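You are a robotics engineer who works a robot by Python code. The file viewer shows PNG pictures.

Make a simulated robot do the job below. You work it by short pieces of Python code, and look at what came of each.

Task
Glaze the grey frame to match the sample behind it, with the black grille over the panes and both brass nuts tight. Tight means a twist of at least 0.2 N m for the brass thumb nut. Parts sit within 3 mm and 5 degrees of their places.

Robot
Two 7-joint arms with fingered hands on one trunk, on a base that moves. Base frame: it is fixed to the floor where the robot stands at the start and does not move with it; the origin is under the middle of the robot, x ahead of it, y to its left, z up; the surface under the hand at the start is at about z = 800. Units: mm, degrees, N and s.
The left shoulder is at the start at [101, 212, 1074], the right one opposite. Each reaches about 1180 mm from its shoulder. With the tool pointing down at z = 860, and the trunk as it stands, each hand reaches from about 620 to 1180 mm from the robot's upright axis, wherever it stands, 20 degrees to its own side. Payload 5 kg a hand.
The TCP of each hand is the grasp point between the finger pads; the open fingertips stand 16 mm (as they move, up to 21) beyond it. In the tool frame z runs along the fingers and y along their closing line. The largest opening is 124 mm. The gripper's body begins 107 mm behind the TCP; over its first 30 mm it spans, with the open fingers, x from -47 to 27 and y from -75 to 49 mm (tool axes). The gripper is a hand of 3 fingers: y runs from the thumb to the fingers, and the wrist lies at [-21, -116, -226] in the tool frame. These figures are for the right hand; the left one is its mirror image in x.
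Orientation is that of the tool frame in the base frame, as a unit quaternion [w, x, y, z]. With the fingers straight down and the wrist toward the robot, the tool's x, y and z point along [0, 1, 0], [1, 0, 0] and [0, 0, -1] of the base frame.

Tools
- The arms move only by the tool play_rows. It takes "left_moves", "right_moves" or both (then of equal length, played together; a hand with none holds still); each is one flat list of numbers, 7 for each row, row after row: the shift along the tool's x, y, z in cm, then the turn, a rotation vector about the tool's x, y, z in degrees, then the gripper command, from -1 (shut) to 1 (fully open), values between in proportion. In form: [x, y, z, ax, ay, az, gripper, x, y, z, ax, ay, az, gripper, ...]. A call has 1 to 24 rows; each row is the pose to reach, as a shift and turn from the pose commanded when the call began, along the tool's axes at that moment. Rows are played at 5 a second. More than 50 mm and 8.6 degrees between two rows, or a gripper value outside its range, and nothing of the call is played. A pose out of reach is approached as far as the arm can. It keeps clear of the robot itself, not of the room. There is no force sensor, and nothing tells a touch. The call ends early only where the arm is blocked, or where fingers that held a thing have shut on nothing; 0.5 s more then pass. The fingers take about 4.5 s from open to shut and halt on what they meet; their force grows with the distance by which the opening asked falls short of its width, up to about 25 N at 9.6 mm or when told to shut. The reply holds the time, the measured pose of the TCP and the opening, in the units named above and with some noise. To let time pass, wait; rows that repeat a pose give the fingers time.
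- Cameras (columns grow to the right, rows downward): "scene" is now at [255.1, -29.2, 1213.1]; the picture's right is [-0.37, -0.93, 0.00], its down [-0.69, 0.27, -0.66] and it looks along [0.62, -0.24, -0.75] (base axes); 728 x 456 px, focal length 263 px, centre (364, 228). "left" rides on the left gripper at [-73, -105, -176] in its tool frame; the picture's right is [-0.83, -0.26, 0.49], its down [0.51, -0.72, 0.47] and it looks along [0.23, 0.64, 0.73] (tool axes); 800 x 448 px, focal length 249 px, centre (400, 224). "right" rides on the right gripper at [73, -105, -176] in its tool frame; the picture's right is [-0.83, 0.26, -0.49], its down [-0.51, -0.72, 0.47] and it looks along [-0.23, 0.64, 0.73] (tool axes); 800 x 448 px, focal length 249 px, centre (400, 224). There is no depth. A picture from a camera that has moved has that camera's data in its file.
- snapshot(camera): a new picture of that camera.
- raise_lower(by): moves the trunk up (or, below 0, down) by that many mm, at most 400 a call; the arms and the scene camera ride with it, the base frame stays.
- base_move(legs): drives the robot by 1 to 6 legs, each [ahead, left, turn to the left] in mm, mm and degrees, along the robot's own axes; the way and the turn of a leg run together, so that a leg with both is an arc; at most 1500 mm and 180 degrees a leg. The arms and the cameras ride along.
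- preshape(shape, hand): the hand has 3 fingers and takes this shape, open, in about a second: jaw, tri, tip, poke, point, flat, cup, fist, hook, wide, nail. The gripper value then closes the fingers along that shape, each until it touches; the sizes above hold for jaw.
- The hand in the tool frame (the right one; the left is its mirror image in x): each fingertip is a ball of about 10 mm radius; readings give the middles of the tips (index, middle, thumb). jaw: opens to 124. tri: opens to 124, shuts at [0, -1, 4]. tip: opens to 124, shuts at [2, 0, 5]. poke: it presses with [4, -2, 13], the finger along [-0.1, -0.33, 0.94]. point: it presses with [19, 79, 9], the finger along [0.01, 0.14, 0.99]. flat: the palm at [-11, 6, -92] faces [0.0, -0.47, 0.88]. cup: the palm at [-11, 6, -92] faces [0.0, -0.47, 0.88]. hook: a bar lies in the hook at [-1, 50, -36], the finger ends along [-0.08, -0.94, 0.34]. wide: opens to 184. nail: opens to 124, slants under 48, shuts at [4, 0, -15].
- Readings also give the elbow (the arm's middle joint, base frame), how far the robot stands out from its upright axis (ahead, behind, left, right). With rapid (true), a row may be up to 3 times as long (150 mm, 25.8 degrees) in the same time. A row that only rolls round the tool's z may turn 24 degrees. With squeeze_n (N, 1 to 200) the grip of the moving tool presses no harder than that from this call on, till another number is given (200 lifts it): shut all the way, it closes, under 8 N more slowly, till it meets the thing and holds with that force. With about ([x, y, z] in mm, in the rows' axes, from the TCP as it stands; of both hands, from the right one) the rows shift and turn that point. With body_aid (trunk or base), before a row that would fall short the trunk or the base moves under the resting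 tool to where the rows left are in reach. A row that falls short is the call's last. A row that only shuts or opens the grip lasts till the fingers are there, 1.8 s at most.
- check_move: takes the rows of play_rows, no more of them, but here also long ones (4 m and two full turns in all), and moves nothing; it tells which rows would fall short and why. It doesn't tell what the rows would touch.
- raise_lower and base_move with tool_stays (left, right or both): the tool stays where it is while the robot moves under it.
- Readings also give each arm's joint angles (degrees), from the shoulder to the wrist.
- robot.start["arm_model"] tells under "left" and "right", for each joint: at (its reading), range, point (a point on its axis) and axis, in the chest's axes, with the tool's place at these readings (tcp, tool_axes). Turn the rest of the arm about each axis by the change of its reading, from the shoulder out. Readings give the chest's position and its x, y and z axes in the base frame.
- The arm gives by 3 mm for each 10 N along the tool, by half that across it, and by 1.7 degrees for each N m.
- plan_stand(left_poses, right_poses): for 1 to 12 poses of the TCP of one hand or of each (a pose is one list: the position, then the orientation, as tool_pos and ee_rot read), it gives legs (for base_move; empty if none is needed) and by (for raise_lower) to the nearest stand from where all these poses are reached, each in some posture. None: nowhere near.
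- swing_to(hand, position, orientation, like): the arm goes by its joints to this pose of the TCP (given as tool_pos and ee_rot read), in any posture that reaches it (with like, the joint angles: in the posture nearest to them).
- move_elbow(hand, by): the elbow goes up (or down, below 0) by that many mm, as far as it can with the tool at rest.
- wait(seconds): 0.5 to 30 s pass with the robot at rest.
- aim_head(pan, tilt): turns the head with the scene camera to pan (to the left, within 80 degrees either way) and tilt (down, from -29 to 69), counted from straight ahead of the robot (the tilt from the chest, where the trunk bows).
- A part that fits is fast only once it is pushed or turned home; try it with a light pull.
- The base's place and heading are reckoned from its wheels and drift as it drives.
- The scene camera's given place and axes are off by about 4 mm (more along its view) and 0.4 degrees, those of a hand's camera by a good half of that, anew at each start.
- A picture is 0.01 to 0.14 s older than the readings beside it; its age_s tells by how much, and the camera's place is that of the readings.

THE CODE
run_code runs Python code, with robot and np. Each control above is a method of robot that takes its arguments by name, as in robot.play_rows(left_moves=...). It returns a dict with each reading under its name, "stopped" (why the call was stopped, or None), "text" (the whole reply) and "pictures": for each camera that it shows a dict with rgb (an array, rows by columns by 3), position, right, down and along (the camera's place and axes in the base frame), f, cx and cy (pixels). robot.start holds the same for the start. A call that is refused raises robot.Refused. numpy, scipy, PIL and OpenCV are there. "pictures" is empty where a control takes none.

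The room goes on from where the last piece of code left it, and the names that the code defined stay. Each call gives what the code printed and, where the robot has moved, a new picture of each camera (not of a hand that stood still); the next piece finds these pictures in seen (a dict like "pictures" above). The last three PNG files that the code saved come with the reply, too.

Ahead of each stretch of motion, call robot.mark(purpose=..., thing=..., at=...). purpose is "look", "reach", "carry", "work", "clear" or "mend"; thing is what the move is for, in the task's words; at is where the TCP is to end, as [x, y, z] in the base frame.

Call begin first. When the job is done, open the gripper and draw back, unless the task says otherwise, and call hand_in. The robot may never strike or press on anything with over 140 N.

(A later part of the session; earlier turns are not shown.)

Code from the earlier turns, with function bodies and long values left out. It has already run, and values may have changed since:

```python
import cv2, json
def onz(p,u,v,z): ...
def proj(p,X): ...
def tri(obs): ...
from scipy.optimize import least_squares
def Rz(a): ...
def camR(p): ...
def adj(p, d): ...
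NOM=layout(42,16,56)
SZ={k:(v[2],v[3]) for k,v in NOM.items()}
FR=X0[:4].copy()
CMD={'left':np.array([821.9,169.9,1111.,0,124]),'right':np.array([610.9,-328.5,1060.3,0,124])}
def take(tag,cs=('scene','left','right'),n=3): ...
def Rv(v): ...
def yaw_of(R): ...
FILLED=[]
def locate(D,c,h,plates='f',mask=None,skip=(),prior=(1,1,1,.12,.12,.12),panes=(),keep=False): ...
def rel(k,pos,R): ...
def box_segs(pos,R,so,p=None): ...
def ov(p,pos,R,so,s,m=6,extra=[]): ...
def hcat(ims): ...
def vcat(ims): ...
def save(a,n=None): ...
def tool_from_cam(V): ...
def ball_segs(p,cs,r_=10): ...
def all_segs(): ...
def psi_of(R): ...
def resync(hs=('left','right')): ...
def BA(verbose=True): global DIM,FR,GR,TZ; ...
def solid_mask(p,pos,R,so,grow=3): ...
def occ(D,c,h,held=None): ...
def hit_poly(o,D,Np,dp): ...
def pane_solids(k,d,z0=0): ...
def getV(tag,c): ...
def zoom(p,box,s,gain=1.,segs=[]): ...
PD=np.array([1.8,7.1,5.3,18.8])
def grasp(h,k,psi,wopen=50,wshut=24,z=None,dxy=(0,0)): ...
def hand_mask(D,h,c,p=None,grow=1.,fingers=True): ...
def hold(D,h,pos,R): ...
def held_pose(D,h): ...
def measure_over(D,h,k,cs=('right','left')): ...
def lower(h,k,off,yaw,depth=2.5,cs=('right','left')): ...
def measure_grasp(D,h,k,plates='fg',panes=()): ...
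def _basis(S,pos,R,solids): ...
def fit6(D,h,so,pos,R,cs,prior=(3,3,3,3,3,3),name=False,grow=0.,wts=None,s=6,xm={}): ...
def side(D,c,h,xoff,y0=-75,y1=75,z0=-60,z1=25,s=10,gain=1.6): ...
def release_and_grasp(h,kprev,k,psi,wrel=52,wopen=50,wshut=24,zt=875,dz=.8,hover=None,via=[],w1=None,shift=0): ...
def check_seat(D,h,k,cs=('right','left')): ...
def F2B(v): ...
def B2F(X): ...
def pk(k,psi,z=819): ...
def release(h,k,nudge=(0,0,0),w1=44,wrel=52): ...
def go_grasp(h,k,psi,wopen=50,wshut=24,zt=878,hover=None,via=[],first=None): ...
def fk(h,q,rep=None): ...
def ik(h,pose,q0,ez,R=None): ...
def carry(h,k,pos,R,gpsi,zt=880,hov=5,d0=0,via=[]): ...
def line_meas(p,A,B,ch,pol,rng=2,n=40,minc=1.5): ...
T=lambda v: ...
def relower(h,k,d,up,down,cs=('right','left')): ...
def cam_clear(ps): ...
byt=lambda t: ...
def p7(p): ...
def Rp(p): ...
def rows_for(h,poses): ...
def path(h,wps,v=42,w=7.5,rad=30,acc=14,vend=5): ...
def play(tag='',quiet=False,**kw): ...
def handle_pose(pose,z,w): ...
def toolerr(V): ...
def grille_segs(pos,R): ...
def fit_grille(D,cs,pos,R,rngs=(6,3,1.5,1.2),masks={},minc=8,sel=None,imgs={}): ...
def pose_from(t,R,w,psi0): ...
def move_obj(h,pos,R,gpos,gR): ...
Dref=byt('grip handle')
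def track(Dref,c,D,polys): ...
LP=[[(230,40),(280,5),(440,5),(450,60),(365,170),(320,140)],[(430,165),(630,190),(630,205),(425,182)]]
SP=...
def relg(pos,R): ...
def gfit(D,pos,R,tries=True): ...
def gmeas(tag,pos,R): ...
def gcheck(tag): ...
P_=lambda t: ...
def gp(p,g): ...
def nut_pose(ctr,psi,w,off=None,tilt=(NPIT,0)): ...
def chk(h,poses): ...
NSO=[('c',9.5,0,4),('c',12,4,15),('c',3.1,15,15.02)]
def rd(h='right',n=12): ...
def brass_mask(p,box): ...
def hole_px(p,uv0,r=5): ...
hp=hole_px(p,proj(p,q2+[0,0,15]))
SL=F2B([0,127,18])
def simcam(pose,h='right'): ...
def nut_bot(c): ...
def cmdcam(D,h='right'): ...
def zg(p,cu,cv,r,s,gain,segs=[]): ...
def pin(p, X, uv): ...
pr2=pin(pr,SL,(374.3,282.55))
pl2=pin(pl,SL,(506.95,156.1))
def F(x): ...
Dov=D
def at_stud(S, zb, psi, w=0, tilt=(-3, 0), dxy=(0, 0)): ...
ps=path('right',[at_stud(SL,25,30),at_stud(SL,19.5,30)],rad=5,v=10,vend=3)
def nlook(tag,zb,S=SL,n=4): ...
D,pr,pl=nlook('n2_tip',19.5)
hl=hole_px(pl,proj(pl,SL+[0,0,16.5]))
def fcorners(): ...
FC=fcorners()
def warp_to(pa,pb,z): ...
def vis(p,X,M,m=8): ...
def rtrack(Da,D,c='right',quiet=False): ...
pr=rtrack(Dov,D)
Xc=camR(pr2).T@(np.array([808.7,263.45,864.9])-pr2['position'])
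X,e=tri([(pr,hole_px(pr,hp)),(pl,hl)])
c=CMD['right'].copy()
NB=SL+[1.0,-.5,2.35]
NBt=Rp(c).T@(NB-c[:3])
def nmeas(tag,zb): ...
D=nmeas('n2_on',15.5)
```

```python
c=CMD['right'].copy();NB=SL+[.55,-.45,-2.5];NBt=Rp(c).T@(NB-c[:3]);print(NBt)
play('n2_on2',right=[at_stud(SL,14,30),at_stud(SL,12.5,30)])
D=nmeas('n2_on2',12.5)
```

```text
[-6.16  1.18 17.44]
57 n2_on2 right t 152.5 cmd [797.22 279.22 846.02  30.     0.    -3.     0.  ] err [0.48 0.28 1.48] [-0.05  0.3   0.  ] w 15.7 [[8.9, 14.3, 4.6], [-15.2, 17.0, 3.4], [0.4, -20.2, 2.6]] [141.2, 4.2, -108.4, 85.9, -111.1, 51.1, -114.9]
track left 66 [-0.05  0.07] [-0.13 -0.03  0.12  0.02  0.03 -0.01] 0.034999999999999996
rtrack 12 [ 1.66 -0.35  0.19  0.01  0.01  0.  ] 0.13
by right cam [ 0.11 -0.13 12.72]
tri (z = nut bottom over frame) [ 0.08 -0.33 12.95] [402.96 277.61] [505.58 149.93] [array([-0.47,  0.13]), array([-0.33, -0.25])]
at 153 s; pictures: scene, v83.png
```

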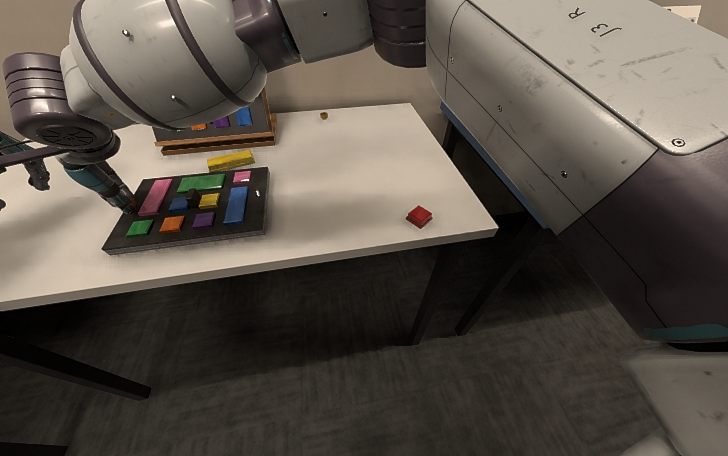

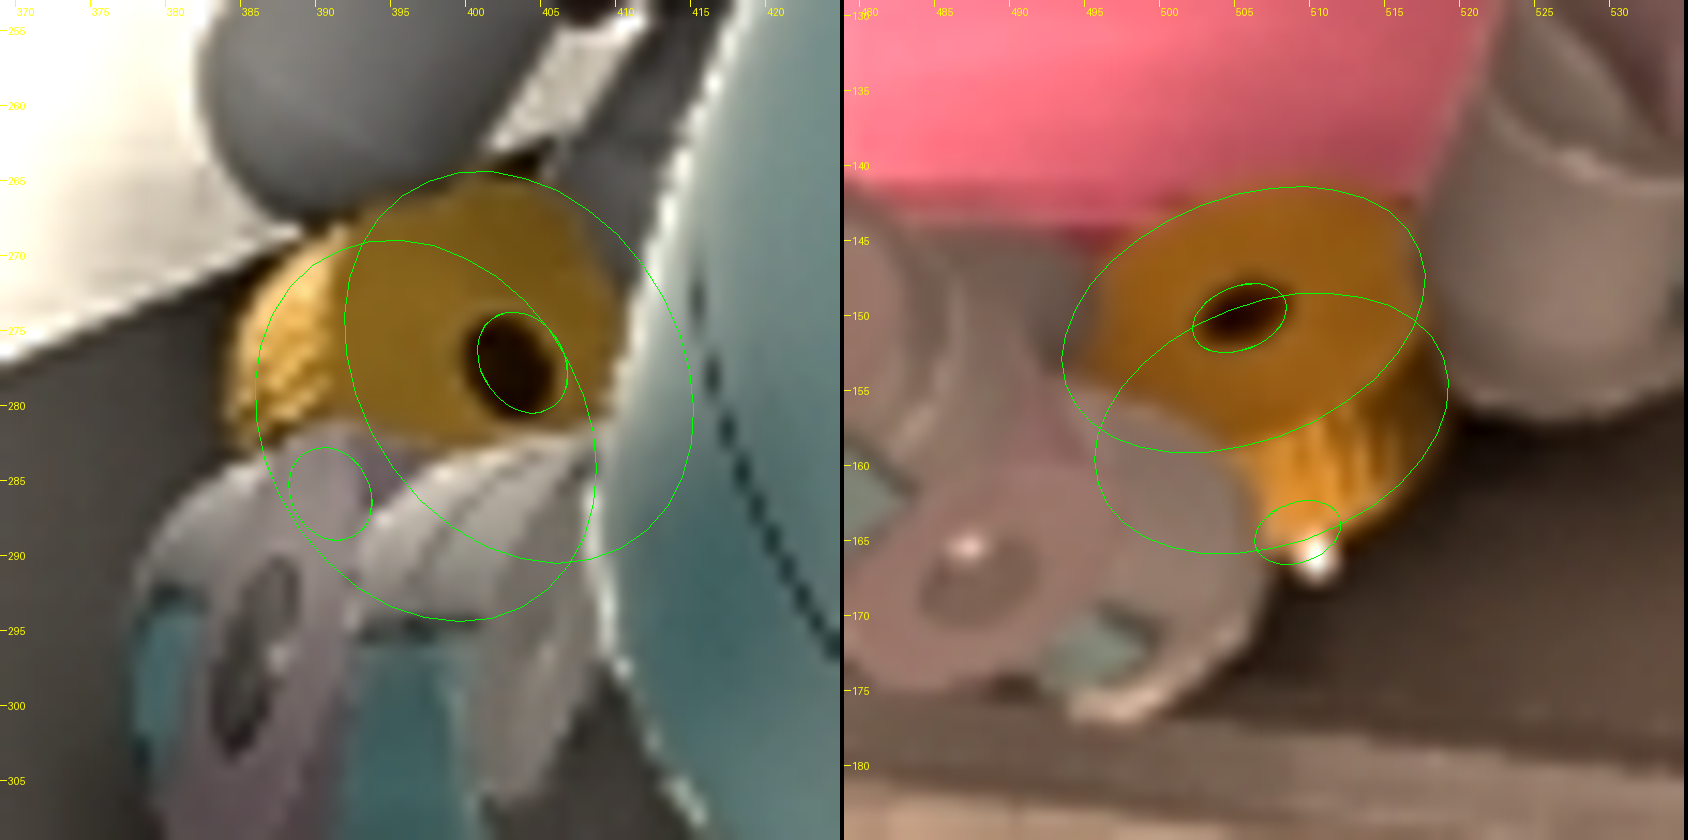

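```python
play('n2_on3',right=[at_stud(SL,10.5,30),at_stud(SL,8.7,30)])
D=nmeas('n2_on3',8.7)
```

```text
58 n2_on3 right t 153.2 cmd [797.22 279.22 842.22  30.     0.    -3.     0.  ] err [0.58 0.68 3.28] [-0.    0.15  0.  ] w 15.7 [[8.9, 14.3, 4.6], [-15.2, 17.0, 3.4], [0.2, -19.4, 3.2]] [140.9, 4.1, -108.5, 85.8, -111.4, 51.0, -114.8]
track left 66 [0.01 0.41] [ 0.06  0.03 -0.24  0.05 -0.01  0.03] 0.08199999999999999
rtrack 12 [ 2.94 -1.39 -0.82 -0.01 -0.02  0.03] 0.11
by right cam [ 0.43 -0.2  10.71]
tri (z = nut bottom over frame) [ 0.69 -0.29 11.01] [403.21 277.31] [505.15 151.43] [array([-0.55,  0.15]), array([-0.37, -0.29])]
at 153 s; pictures: scene, v84.png
```

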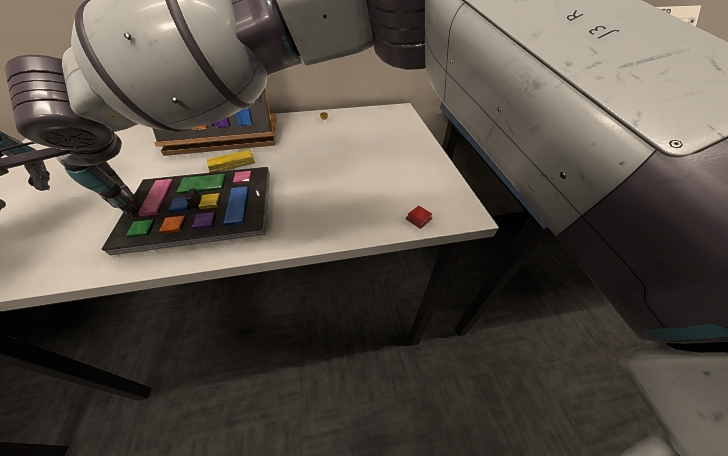

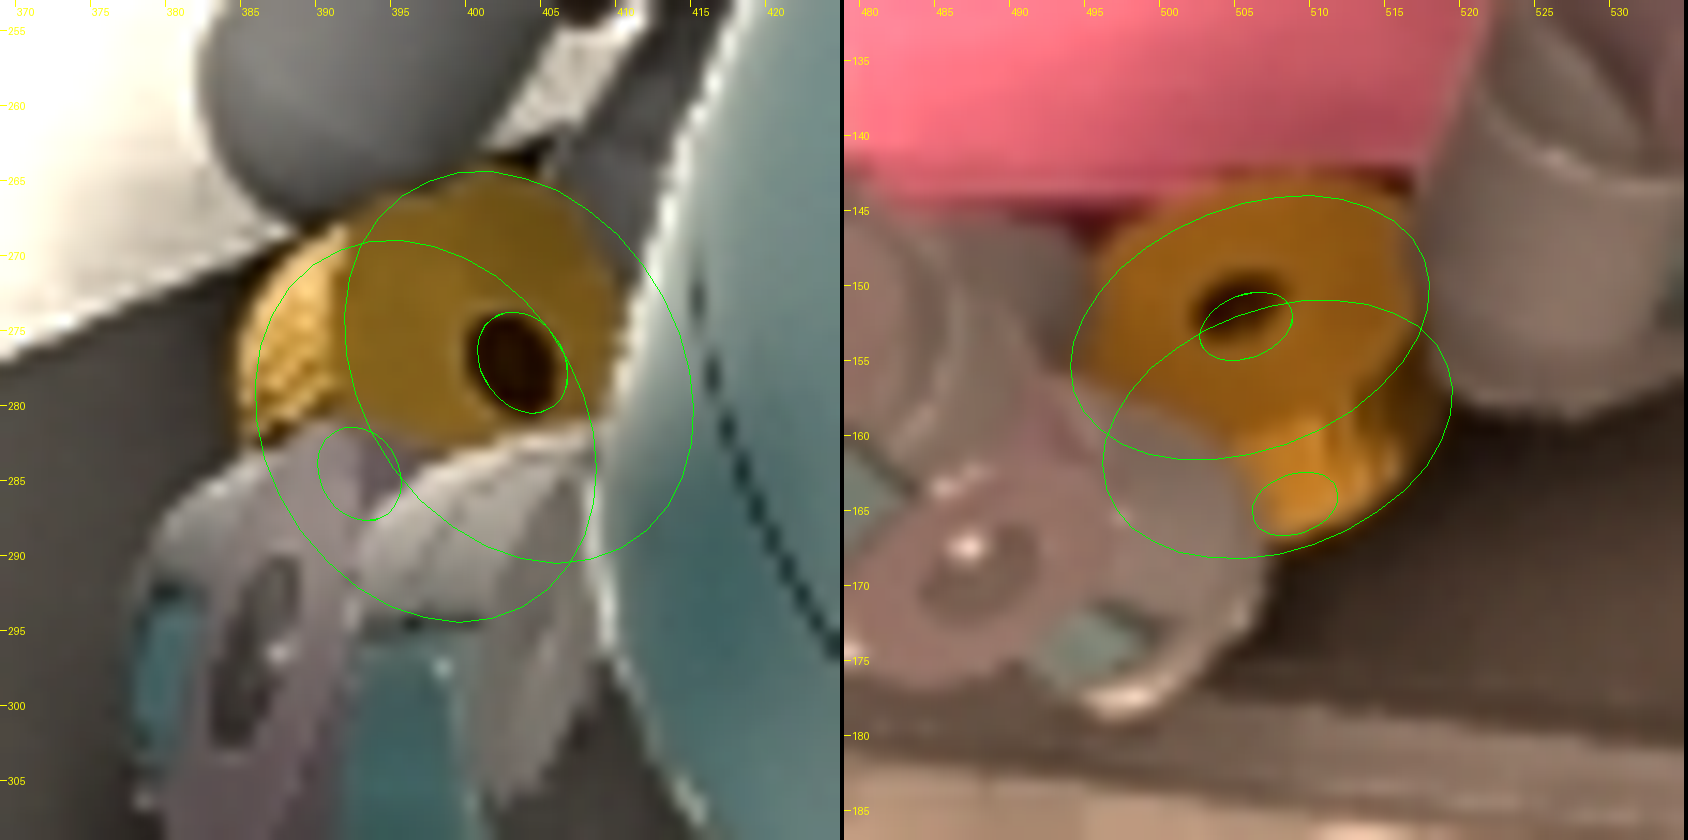

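```python
NOFF=np.array([-4.6,.1,4.]);c=CMD['right'].copy();ctr=c[:3]+Rp(c)@NOFF;print(ctr-SL,ctr[2]-FR[2])
def arc(ctr,a,b,w,dz=0,step=8.4,tilt=(-3,0),w1=None,dxy=(0,0)):
    n=int(np.ceil(abs(b-a)/step+.9));st=np.ones(n);st[0]=st[-1]=.55;t=np.cumsum(st)/st.sum()
    return [nut_pose(np.array(ctr)+np.r_[dxy,dz]*s,a+(b-a)*s,w if w1 is None else w+(w1-w)*s,None,tilt) for s in t]
ps=arc(ctr,30,-66,0,dz=0)
print(len(ps),chk('right',ps))
robot.mark(purpose='work',thing='brass nut',at=[float(v) for v in ps[-1][:3]])
play('n2_turn1',right=ps)
D=nmeas('n2_turn1',10.5)
```

```text
[-2.32  0.46  4.07] 22.068945798289406
13 every row is in reach
59 n2_turn1 right t 156.2 cmd [803.86 277.55 842.22 -66.     0.    -3.     0.  ] err [1.74 0.35 1.68] [-0.05  0.04 -0.1 ] w 14.8 [[8.6, 13.8, 4.6], [-15.8, 16.4, 4.1], [1.5, -19.2, 3.7]] [129.6, -20.5, -95.9, 48.1, -113.8, 113.8, -51.3]
track left 66 [-0.09 -0.01] [-0.29 -0.12  0.27 -0.01  0.04 -0.01] 0.127
rtrack 1 [ 0.49 -1.86  1.26  0.06  0.01 -0.02] 0.01
by right cam [-1.08 -2.77  8.43]
code90:12: RuntimeWarning: invalid value encountered in scalar divide
  u0,v0=(w*U_).sum()/w.sum(),(w*V_).sum()/w.sum()
numpy/_core/fromnumeric.py:3860: RuntimeWarning: Mean of empty slice.
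  return _methods._mean(a, axis=axis, dtype=dtype,
numpy/_core/_methods.py:144: RuntimeWarning: invalid value encountered in scalar divide
  ret = ret.dtype.type(ret / rcount)
tri (z = nut bottom over frame) [nan nan nan] [403.   277.52] [nan nan] [array([nan, nan]), array([nan, nan])]
at 156 s; pictures: scene, right, v85.png
```

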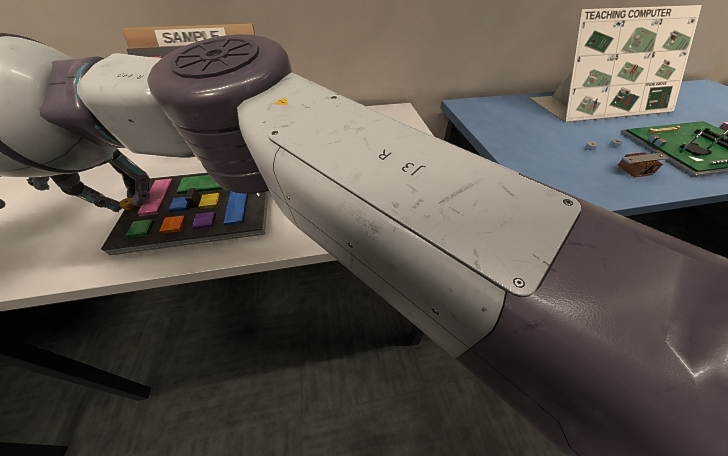

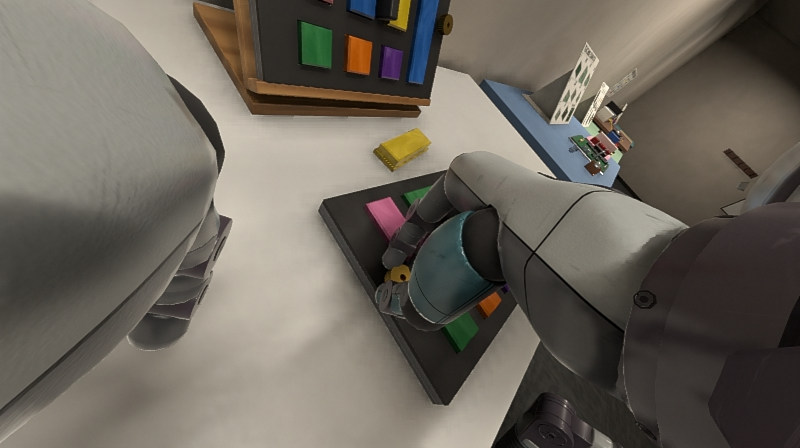

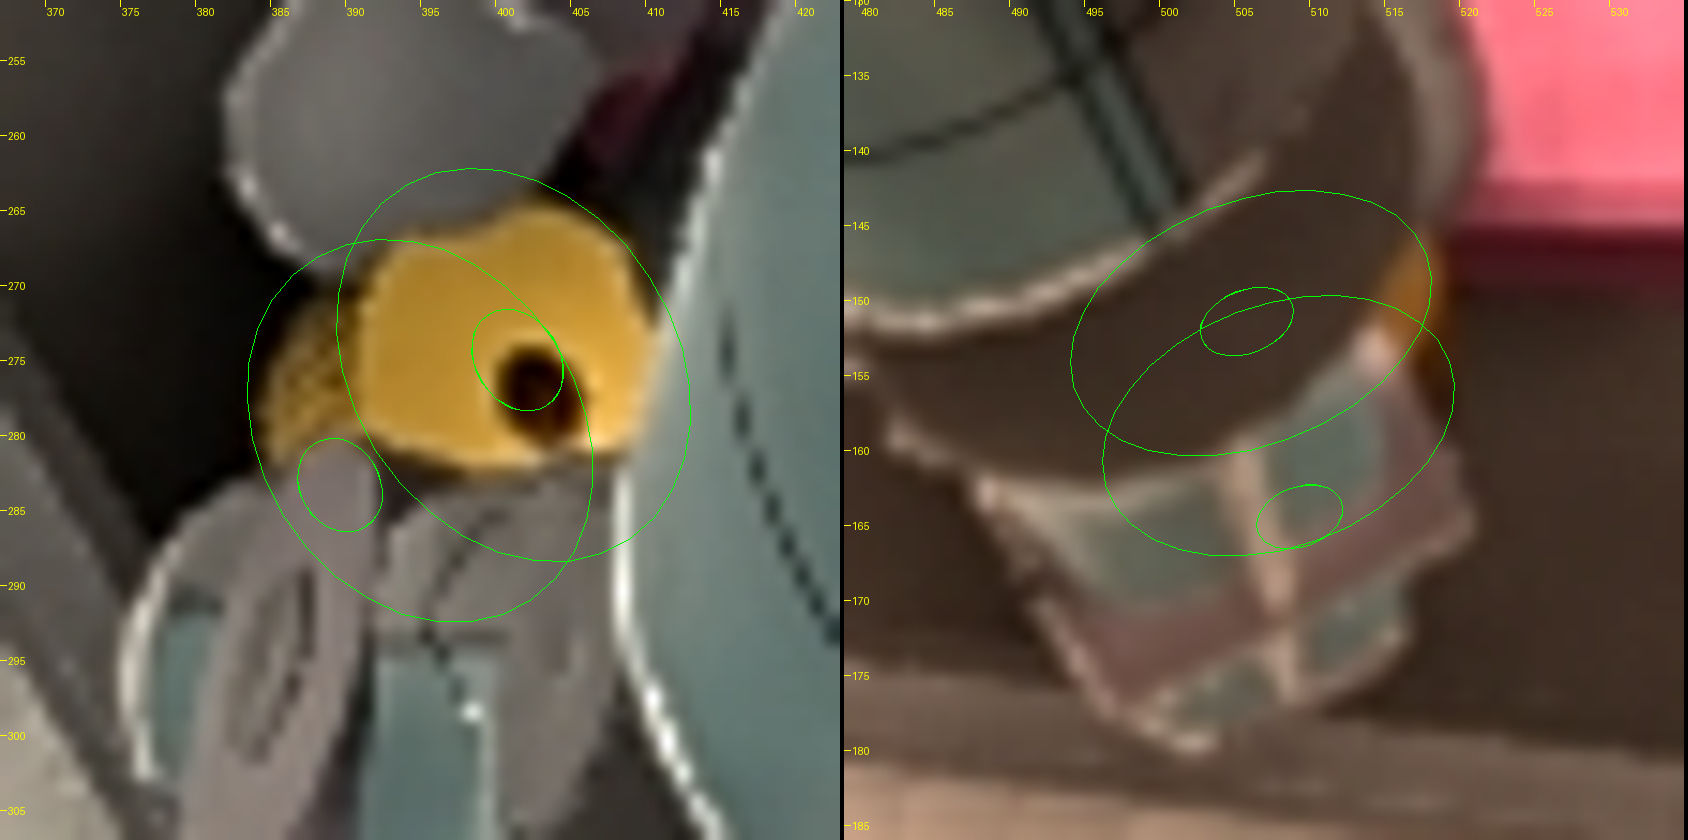

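```python
print(robot.start['arm_model']['right'] if False else [j['range'] for j in robot.start['arm_model']['right']['joints']] if 'joints' in robot.start['arm_model']['right'] else robot.start['arm_model']['right'])
print(robot.check_move(right_moves=rows_for('right',arc(ctr,-66,-130,0)))['text'][:900])
print(robot.check_move(right_moves=rows_for('right',arc(ctr,-66,100,0)))['text'][:900])
sg=grille_segs(F2B([0,0,4.1]),Rz(FR[3]))
track(Dref,'scene',D,SP[1:2]+[[(430,90),(720,90),(720,230),(430,230)]])
D0=byt('n2_hover');D0=D0[-1] if isinstance(D0,list) else D0
track(Dref,'scene',D0,SP[:3]);track(Dref,'left',D0,LP)
save(vcat([hcat([zoom(d['left_fit'],(410,60,660,215),4,1.4,sg[:4]),zoom(d['scene_fit'],(85,145,280,260),4.6,1.6,sg[:4])]) for d in(D0,D)]))
save(D['left']['rgb'])
```

```text
{'at': [99.42, 64.25, -24.4, 128.18, -106.49, 106.77, -133.22], 'range': [[-66.0, 170.0], [-23.0, 147.0], [-147.0, 147.0], [2.0, 144.0], [-164.0, 164.0], [-115.0, 115.0], [-172.0, 172.0]], 'point': [[20.0, -128.0, 0.0], [20.0, -211.7, 0.0], [81.5, -341.0, 10.2], [232.9, -636.2, 68.4], [236.6, -559.0, 192.1], [208.5, -349.5, 405.3], [261.3, -349.5, 389.9]], 'axis': [[0.0, -1.0, 0.0], [0.1636, 0.0, -0.9865], [0.4286, -0.9007, 0.0711], [-0.8768, -0.3956, 0.2733], [-0.0935, 0.6979, 0.7101], [-0.2035, 0.6848, -0.6998], [0.9601, -0.0004, -0.2796]], 'slides': [False, False, False, False, False, False, False], 'tcp': [436.2, -328.2, 294.0], 'tool_axes': [[0.0004, 1.0, -0.0002], [0.8011, -0.0002, 0.5985], [0.5985, -0.0004, -0.8011]]}
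right hand would fall short: row 2, 3, 4, 5, 6, 7, 8, 9 (row 2: joint 2, 6 at its end (1 is at the shoulder); short by 1.0 mm and 4.0 degrees; no clear posture reaches the last pose from here; it does with the base 200.0 mm ahead and 0.0 to the left; it does with the tool turned by [23.0, -19.0, 0.0] degrees about the base axes; with body_aid the robot looks for a place from which the rows are in reach)
right fingertips at the last pose, as now bent (base frame): [[801.0, 257.0, 839.0], [781.0, 271.0, 840.0], [817.0, 287.0, 839.0]]
right hand would fall short: row 17, 18, 19, 20, 21 (row 17: joint 7 at its end (1 is at the shoulder); short by 0.0 mm and 6.0 degrees; another posture of the arm reaches the last pose; with body_aid the robot looks for a place from which the rows are in reach)
right fingertips at the last pose, as now bent (base frame): [[785.0, 287.0, 839.0], [809.0, 293.0, 840.0], [798.0, 256.0, 839.0]]
track scene 117 [ 1.38 -0.82] [ 0.03  1.9   1.29  0.03 -0.08 -0.01] 0.162
track scene 77 [-0.2  -0.62] [-0.42  1.13  1.95  0.02  0.04 -0.06] 0.156
track left 66 [-0.02  0.1 ] [ 0.   -0.03  0.03  0.01 -0.01  0.02] 0.033
at 156 s; pictures: scene, v86.png, v87.png
```

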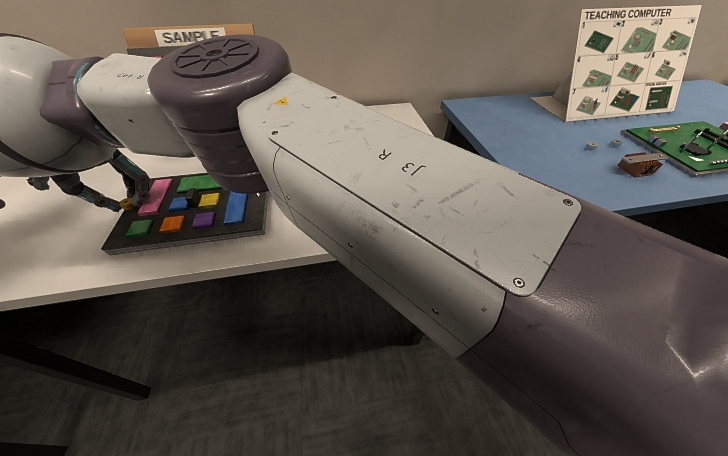

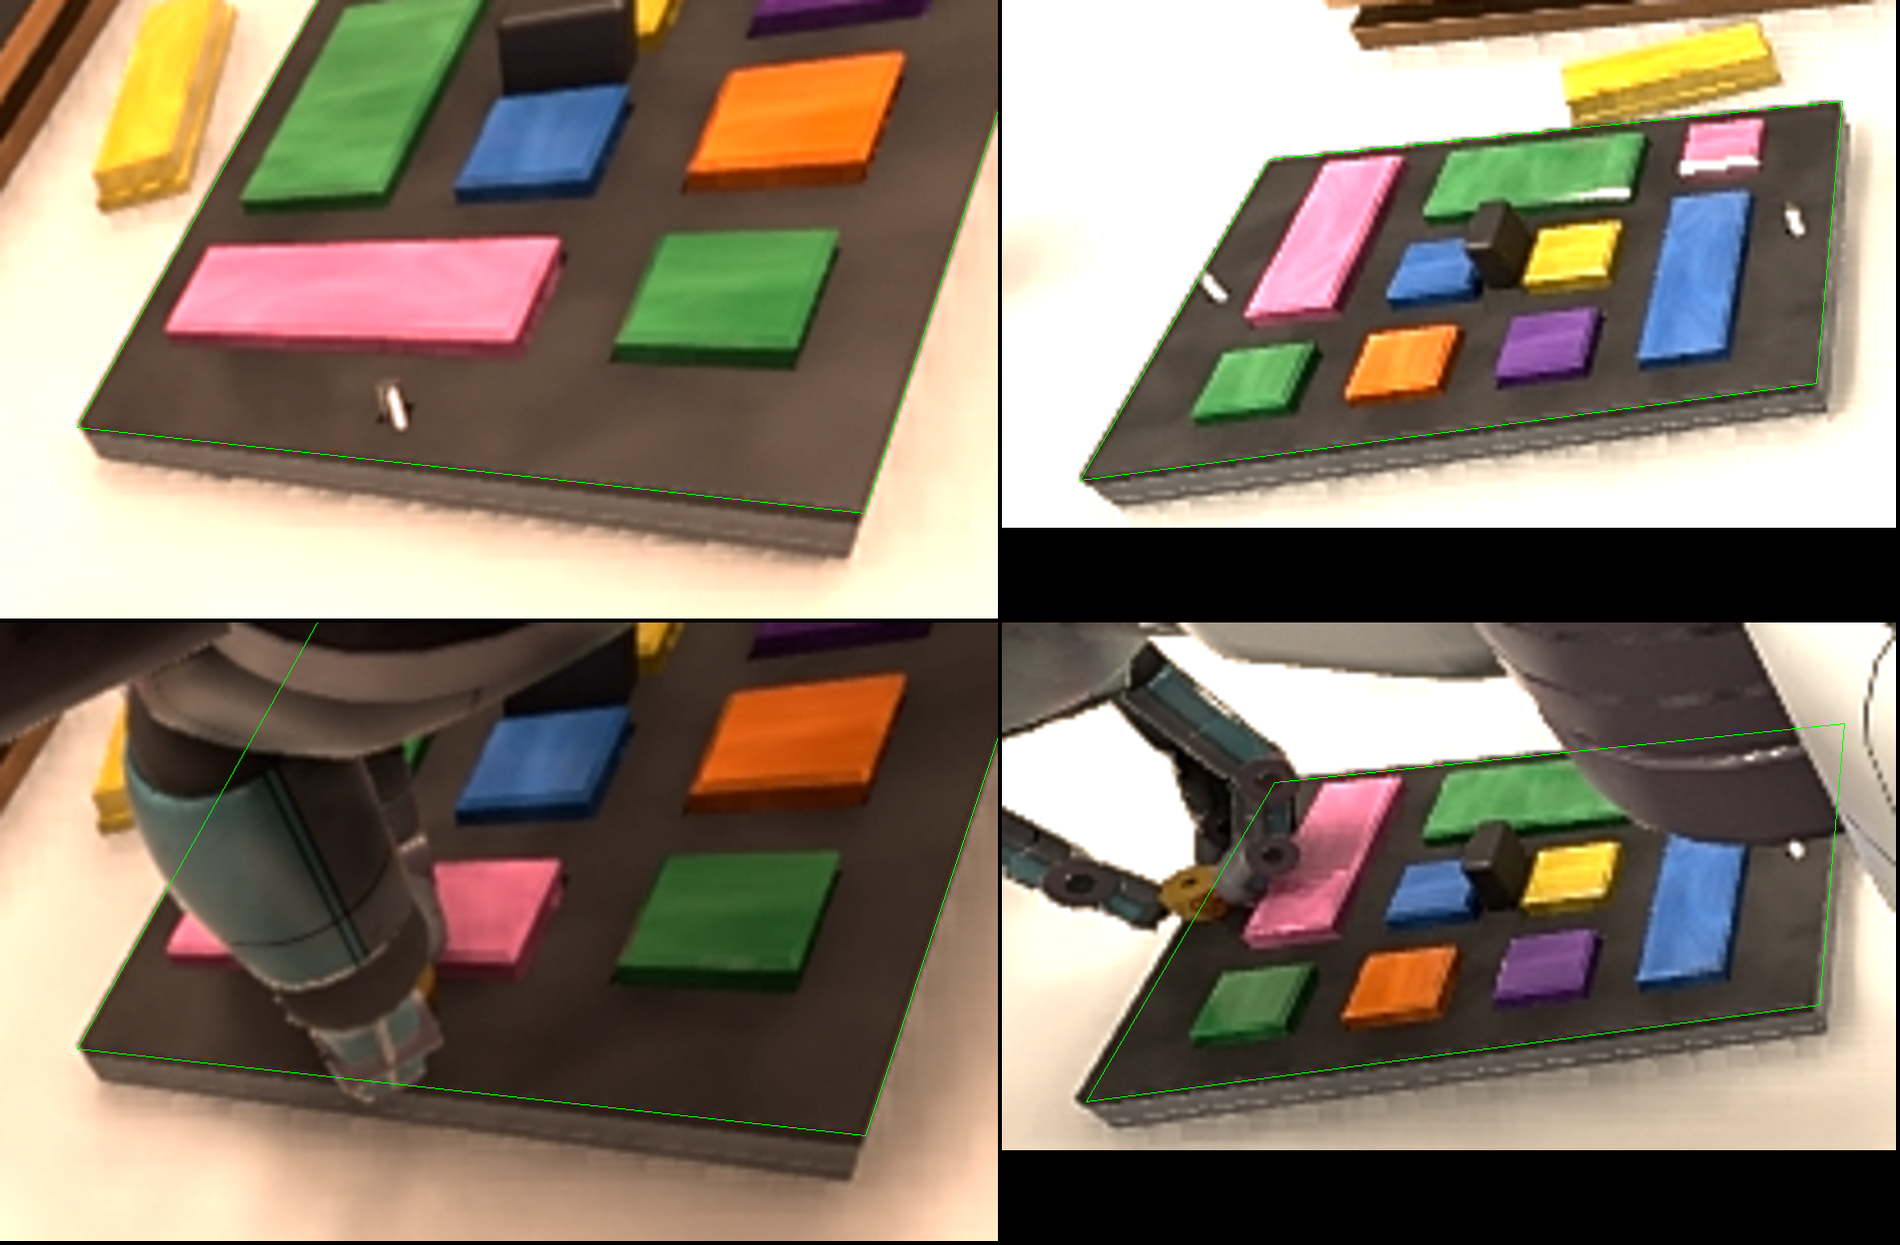

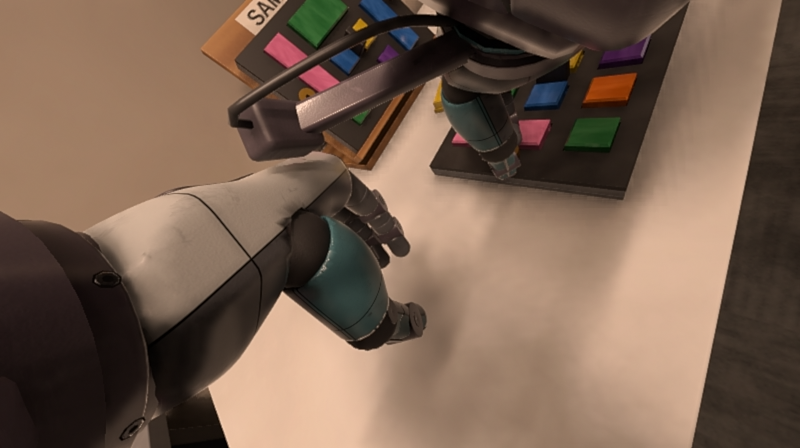

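```python
def C_(S,dx,dy,z): return np.array([S[0]+dx,S[1]+dy,FR[2]+z])
c1=C_(SL,-1.0,.5,23.8)
rows=[nut_pose(c1,-66,0),nut_pose(c1,-66,29)]
back=arc(c1+[0,0,.7],-66,54,29,dz=-.5,dxy=(-.9,-.1))
print(len(rows+back),chk('right',rows+back))
play('n2_back1',right=rows+back)
D,pr,pl=nlook('n2_back1',10.5)
pr=rtrack(Dov,D)
```

```text
18 every row is in reach
60 n2_back1 right t 161.0 cmd [796.3  277.79 844.16  54.    29.    -3.     0.  ] err [-0.3   0.41  1.64] [-0.06  0.15  0.22] w 28.5 [[8.5, 24.7, 5.1], [-15.1, 24.8, 5.3], [1.4, -22.5, 3.9]] [126.9, 8.8, -90.7, 82.3, -105.4, 52.2, -155.2]
track left 66 [-0.02  0.1 ] [-0.08  0.13 -0.07  0.02  0.01 -0.  ] 0.040999999999999995
rtrack 10 [ 0.82 -1.25  0.21 -0.02  0.07 -0.04] 0.17
at 161 s; pictures: scene, right, v88.png
```

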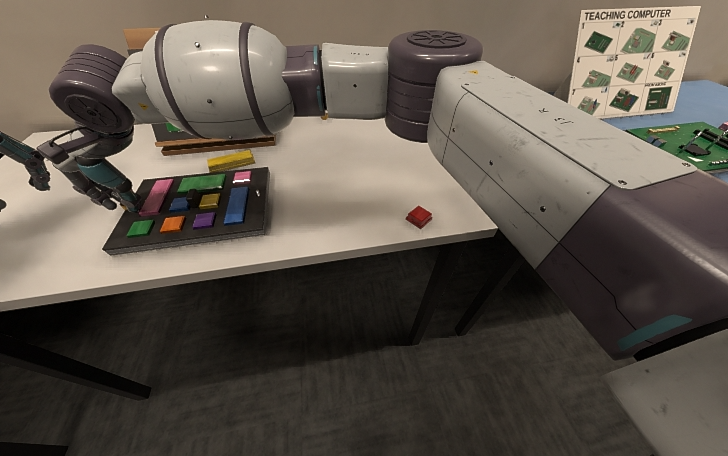

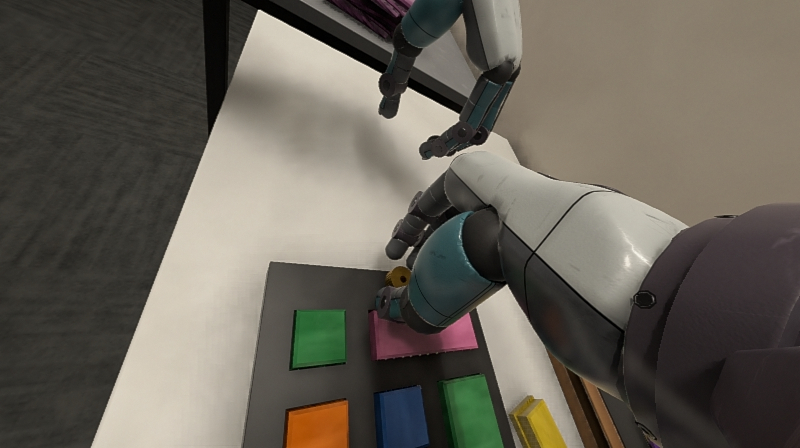

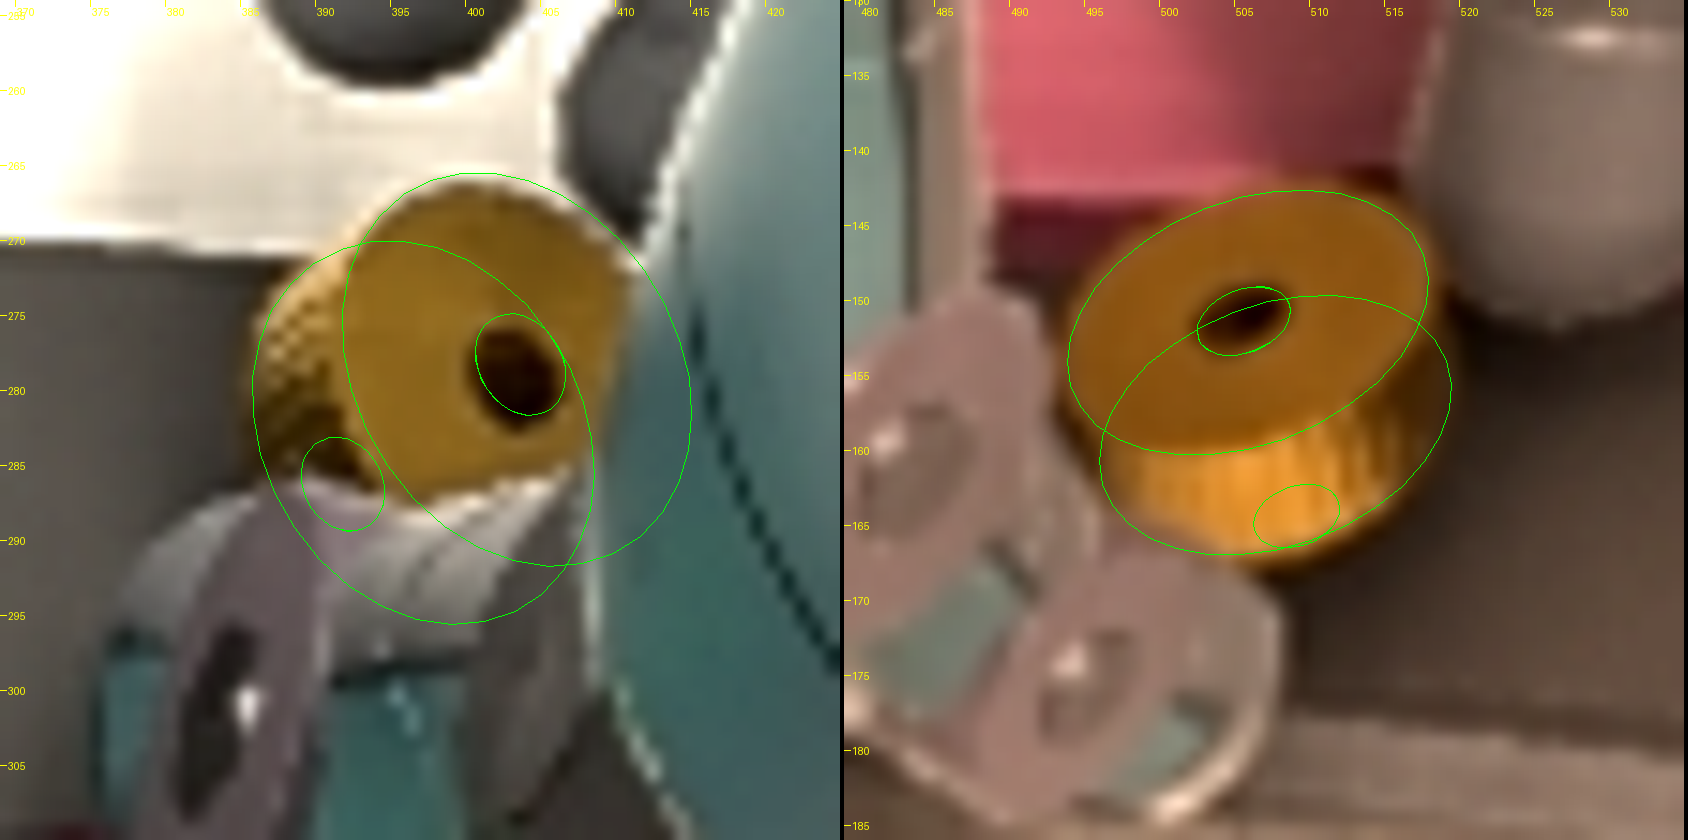

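```python
def axis_z(p,S,uv):
    so=least_squares(lambda z:proj(p,[S[0],S[1],FR[2]+z[0]+15])-uv,[10.]);return round(so.x[0],2),so.fun
Dn=byt('n2_on2');Dn=Dn[-1] if isinstance(Dn,list) else Dn
def nstat(D,S,zb,cs=('left','right')):
    for c in cs:
        p=D[c+'_fit'];uv=hole_px(p,proj(p,[S[0],S[1],FR[2]+zb+15]));print(c,'nut bottom',*axis_z(p,S,uv),uv)
    pr=D['right_fit'];g=pr['position']+camR(pr)@Xc-[0,0,1.6];c=D['cmd']['right'];gc=c[:3]+Rp(c)@NOFF
    print('grip centre actual',g-C_(S,0,0,0),'cmd',gc-C_(S,0,0,0))
nstat(D,SL,10.5)
for t in('n2_on3',):
    d=byt(t);d=d[-1] if isinstance(d,list) else d;nstat(d,SL,11)
for psi in(62,66,70): print(psi,chk('right',arc(c1,54,psi,29)))
```

```text
left nut bottom 10.89 [-0.  0.] [505.56 151.16]
right nut bottom 11.84 [-0.14 -0.2 ] [403.37 279.35]
grip centre actual [ 0.1   1.69 24.37] cmd [-1.9  0.4 24. ]
left nut bottom 10.9 [ 0.27 -0.07] [505.15 151.43]
right nut bottom 12.65 [-0.27 -0.39] [403.21 277.31]
grip centre actual [ 0.43 -0.2  24.11] cmd [-2.32  0.46 22.07]
62 every row is in reach
66 every row is in reach
70 right hand would fall short: row 3 (row 3: joint 7 at its end (1 is at the shoulder); short by 0.0 mm and 5.0 degrees; another posture of the arm reaches the last pose; with body_aid the robot looks for a place from which the rows are in reach)
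at 161 s; pictures: scene
```

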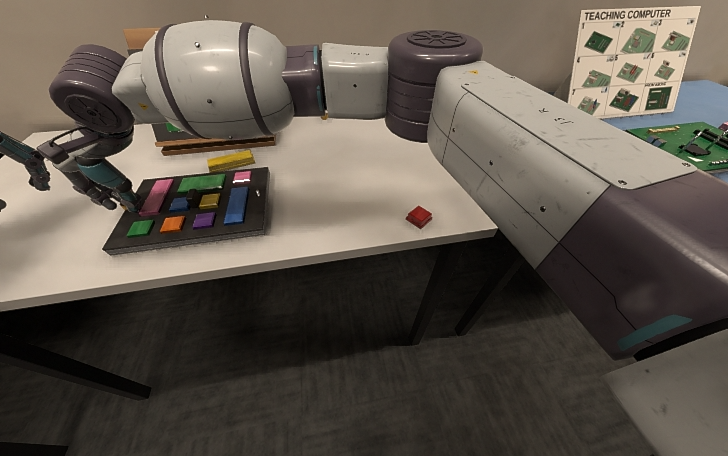

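```python
cA=C_(SL,-1.8,-.9,23.6)
rows=[nut_pose(cA,54,24),nut_pose(cA,54,0)]
fw=arc(cA-[0,0,1.2],54,-66,0,dz=0,dxy=(1.3,1.3))
play('n2_turn2',right=rows+fw,squeeze_n=12)
Dt=take('n2_turn2');print(hole_px(Dt['right'],hp))
c1=C_(SL,-.5,.4,23.8)
rows=[nut_pose(c1,-66,0),nut_pose(c1,-66,29)]
back=arc(c1+[0,0,.4],-66,60,29,dz=-.5,dxy=(-1.3,-1.3))
play('n2_back2',right=rows+back)
D,pr,pl=nlook('n2_back2',10.5)
pr=rtrack(Dov,D);nstat(D,SL,10.5)
save(zg(Dt['right'],398,280,28,15,1.8))
```

```text
61 n2_turn2 right t 165.5 cmd [805.68 277.49 842.56 -66.     0.    -3.     0.  ] err [0.42 1.21 1.84] [ 0.12  0.3  -0.33] w 20.4 [[8.1, 16.6, 4.3], [-16.3, 19.1, 3.8], [0.9, -16.4, 3.6]] [127.8, -20.6, -92.6, 47.5, -117.8, 115.3, -52.3]
[403.43 275.94]
62 n2_back2 right t 170.3 cmd [796.17 276.07 843.86  60.    29.    -3.     0.  ] err [ 0.63 -0.07  2.64] [ 0.07 -0.05  0.09] w 30.2 [[8.2, 24.1, 4.7], [-16.1, 23.8, 4.3], [1.3, -23.5, 2.8]] [126.5, 9.3, -89.5, 81.4, -100.5, 51.2, -164.6]
track left 66 [0.08 0.16] [ 0.12  0.18 -0.31  0.02 -0.02  0.  ] 0.043
rtrack 10 [ 1.93 -2.35 -2.16 -0.01  0.08  0.06] 0.24
left nut bottom 10.52 [ 0.07 -0.02] [505.43 151.41]
right nut bottom 12.55 [0.18 0.27] [402.02 277.98]
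grip centre actual [-0.45  0.24 26.85] cmd [-1.8 -0.9 23.7]
at 170 s; pictures: scene, right, v89.png, v90.png
```

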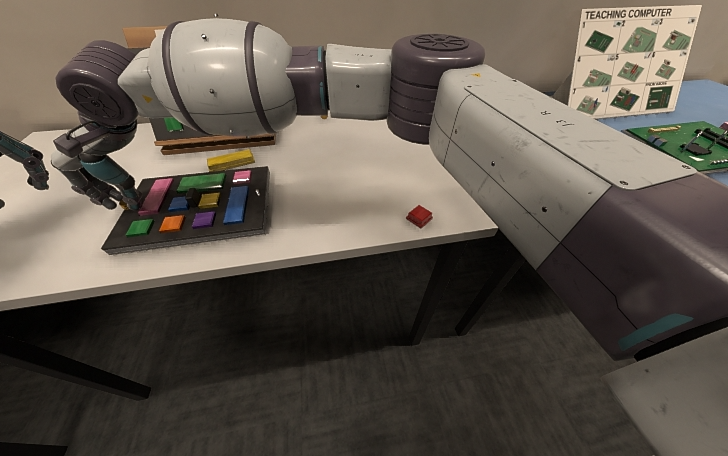

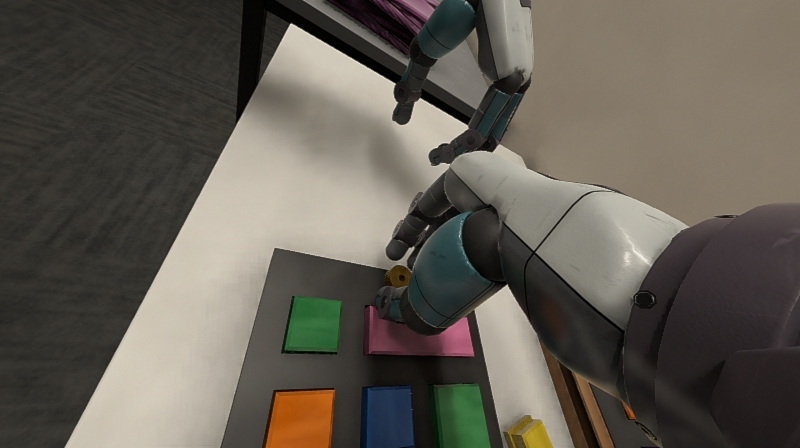

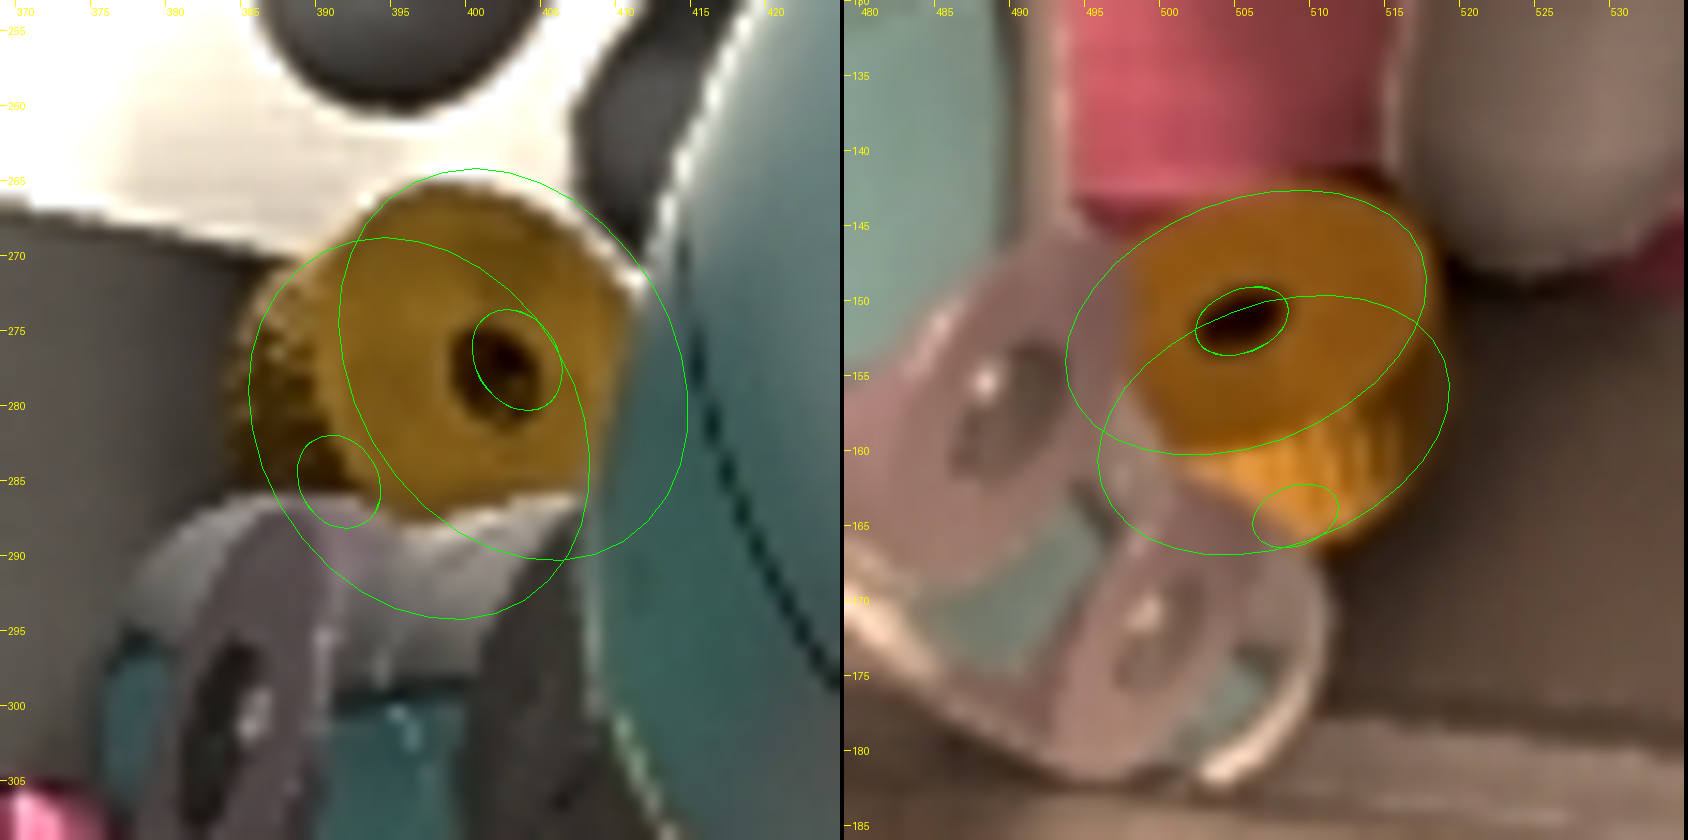

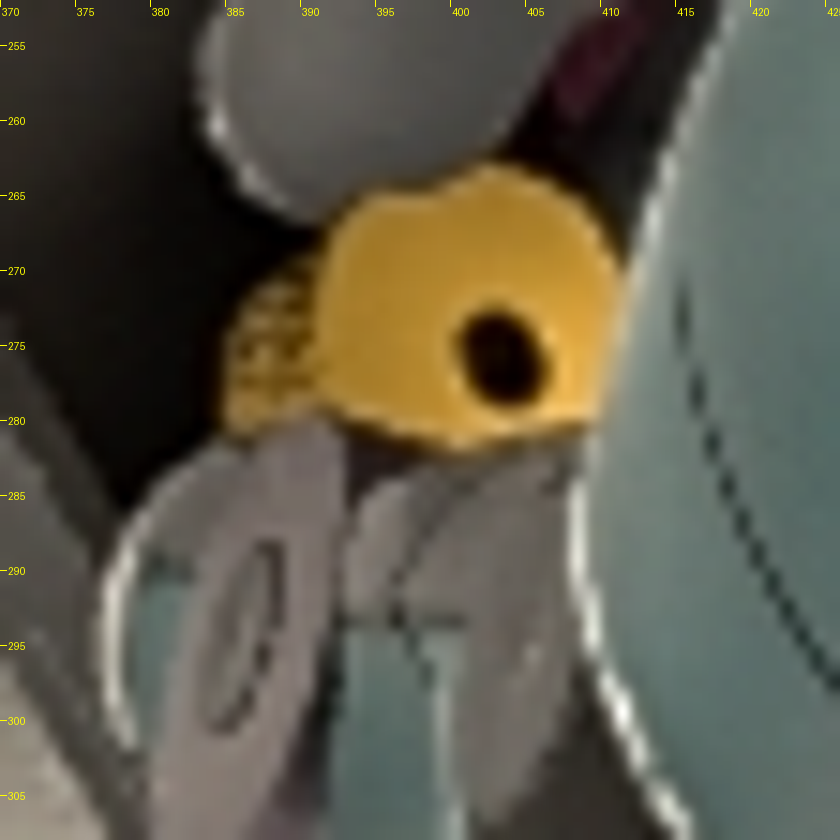

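```python
def last(t):
    d=byt(t);return d[-1] if isinstance(d,list) else d
ims=[]
for t in('n2_over','n2_back1','n2_back2'):
    d=last(t);c=d['cmd']['right'];tips=[c[:3]+Rp(c)@np.array(v) for v in d['rep']['right_fingertips']];p=d['left_fit']
    print(t,[B2F(x) for x in tips])
    ims.append(zg(p,*proj(p,(tips[2]*.6+tips[0]*.4)),40,8,1.8,ball_segs(p,[tips[0],tips[2]],10)))
save(hcat(ims))
d=last('n2_turn2');c=d['cmd']['right'];tips=[c[:3]+Rp(c)@np.array(v) for v in d['rep']['right_fingertips']];p=dict(D0['scene_fit']);p['rgb']=d['scene']['rgb']
save(hcat([zg(p,*proj(p,tips[2]),24,16,1.8,ball_segs(p,[tips[1],tips[2]],10)),zg(cmdcam(D),395,285,48,8,1.8,ball_segs(cmdcam(D),[CMD['right'][:3]+Rp(CMD['right'])@np.array(v) for v in D['rep']['right_fingertips']],10))]))
```

```text
n2_over [array([  9.69, 136.15,  48.1 ]), array([ 27.42, 119.61,  49.44]), array([-10.94, 107.15,  48.29])]
n2_back1 [array([ -3.29, 154.9 ,  24.19]), array([ 18.11, 144.93,  23.99]), array([-17.  , 109.18,  22.92])]
n2_back2 [array([ -5.77, 152.66,  24.26]), array([ 17.06, 144.35,  24.64]), array([-14.96, 105.41,  23.66])]
at 170 s; pictures: v91.png, v92.png
```

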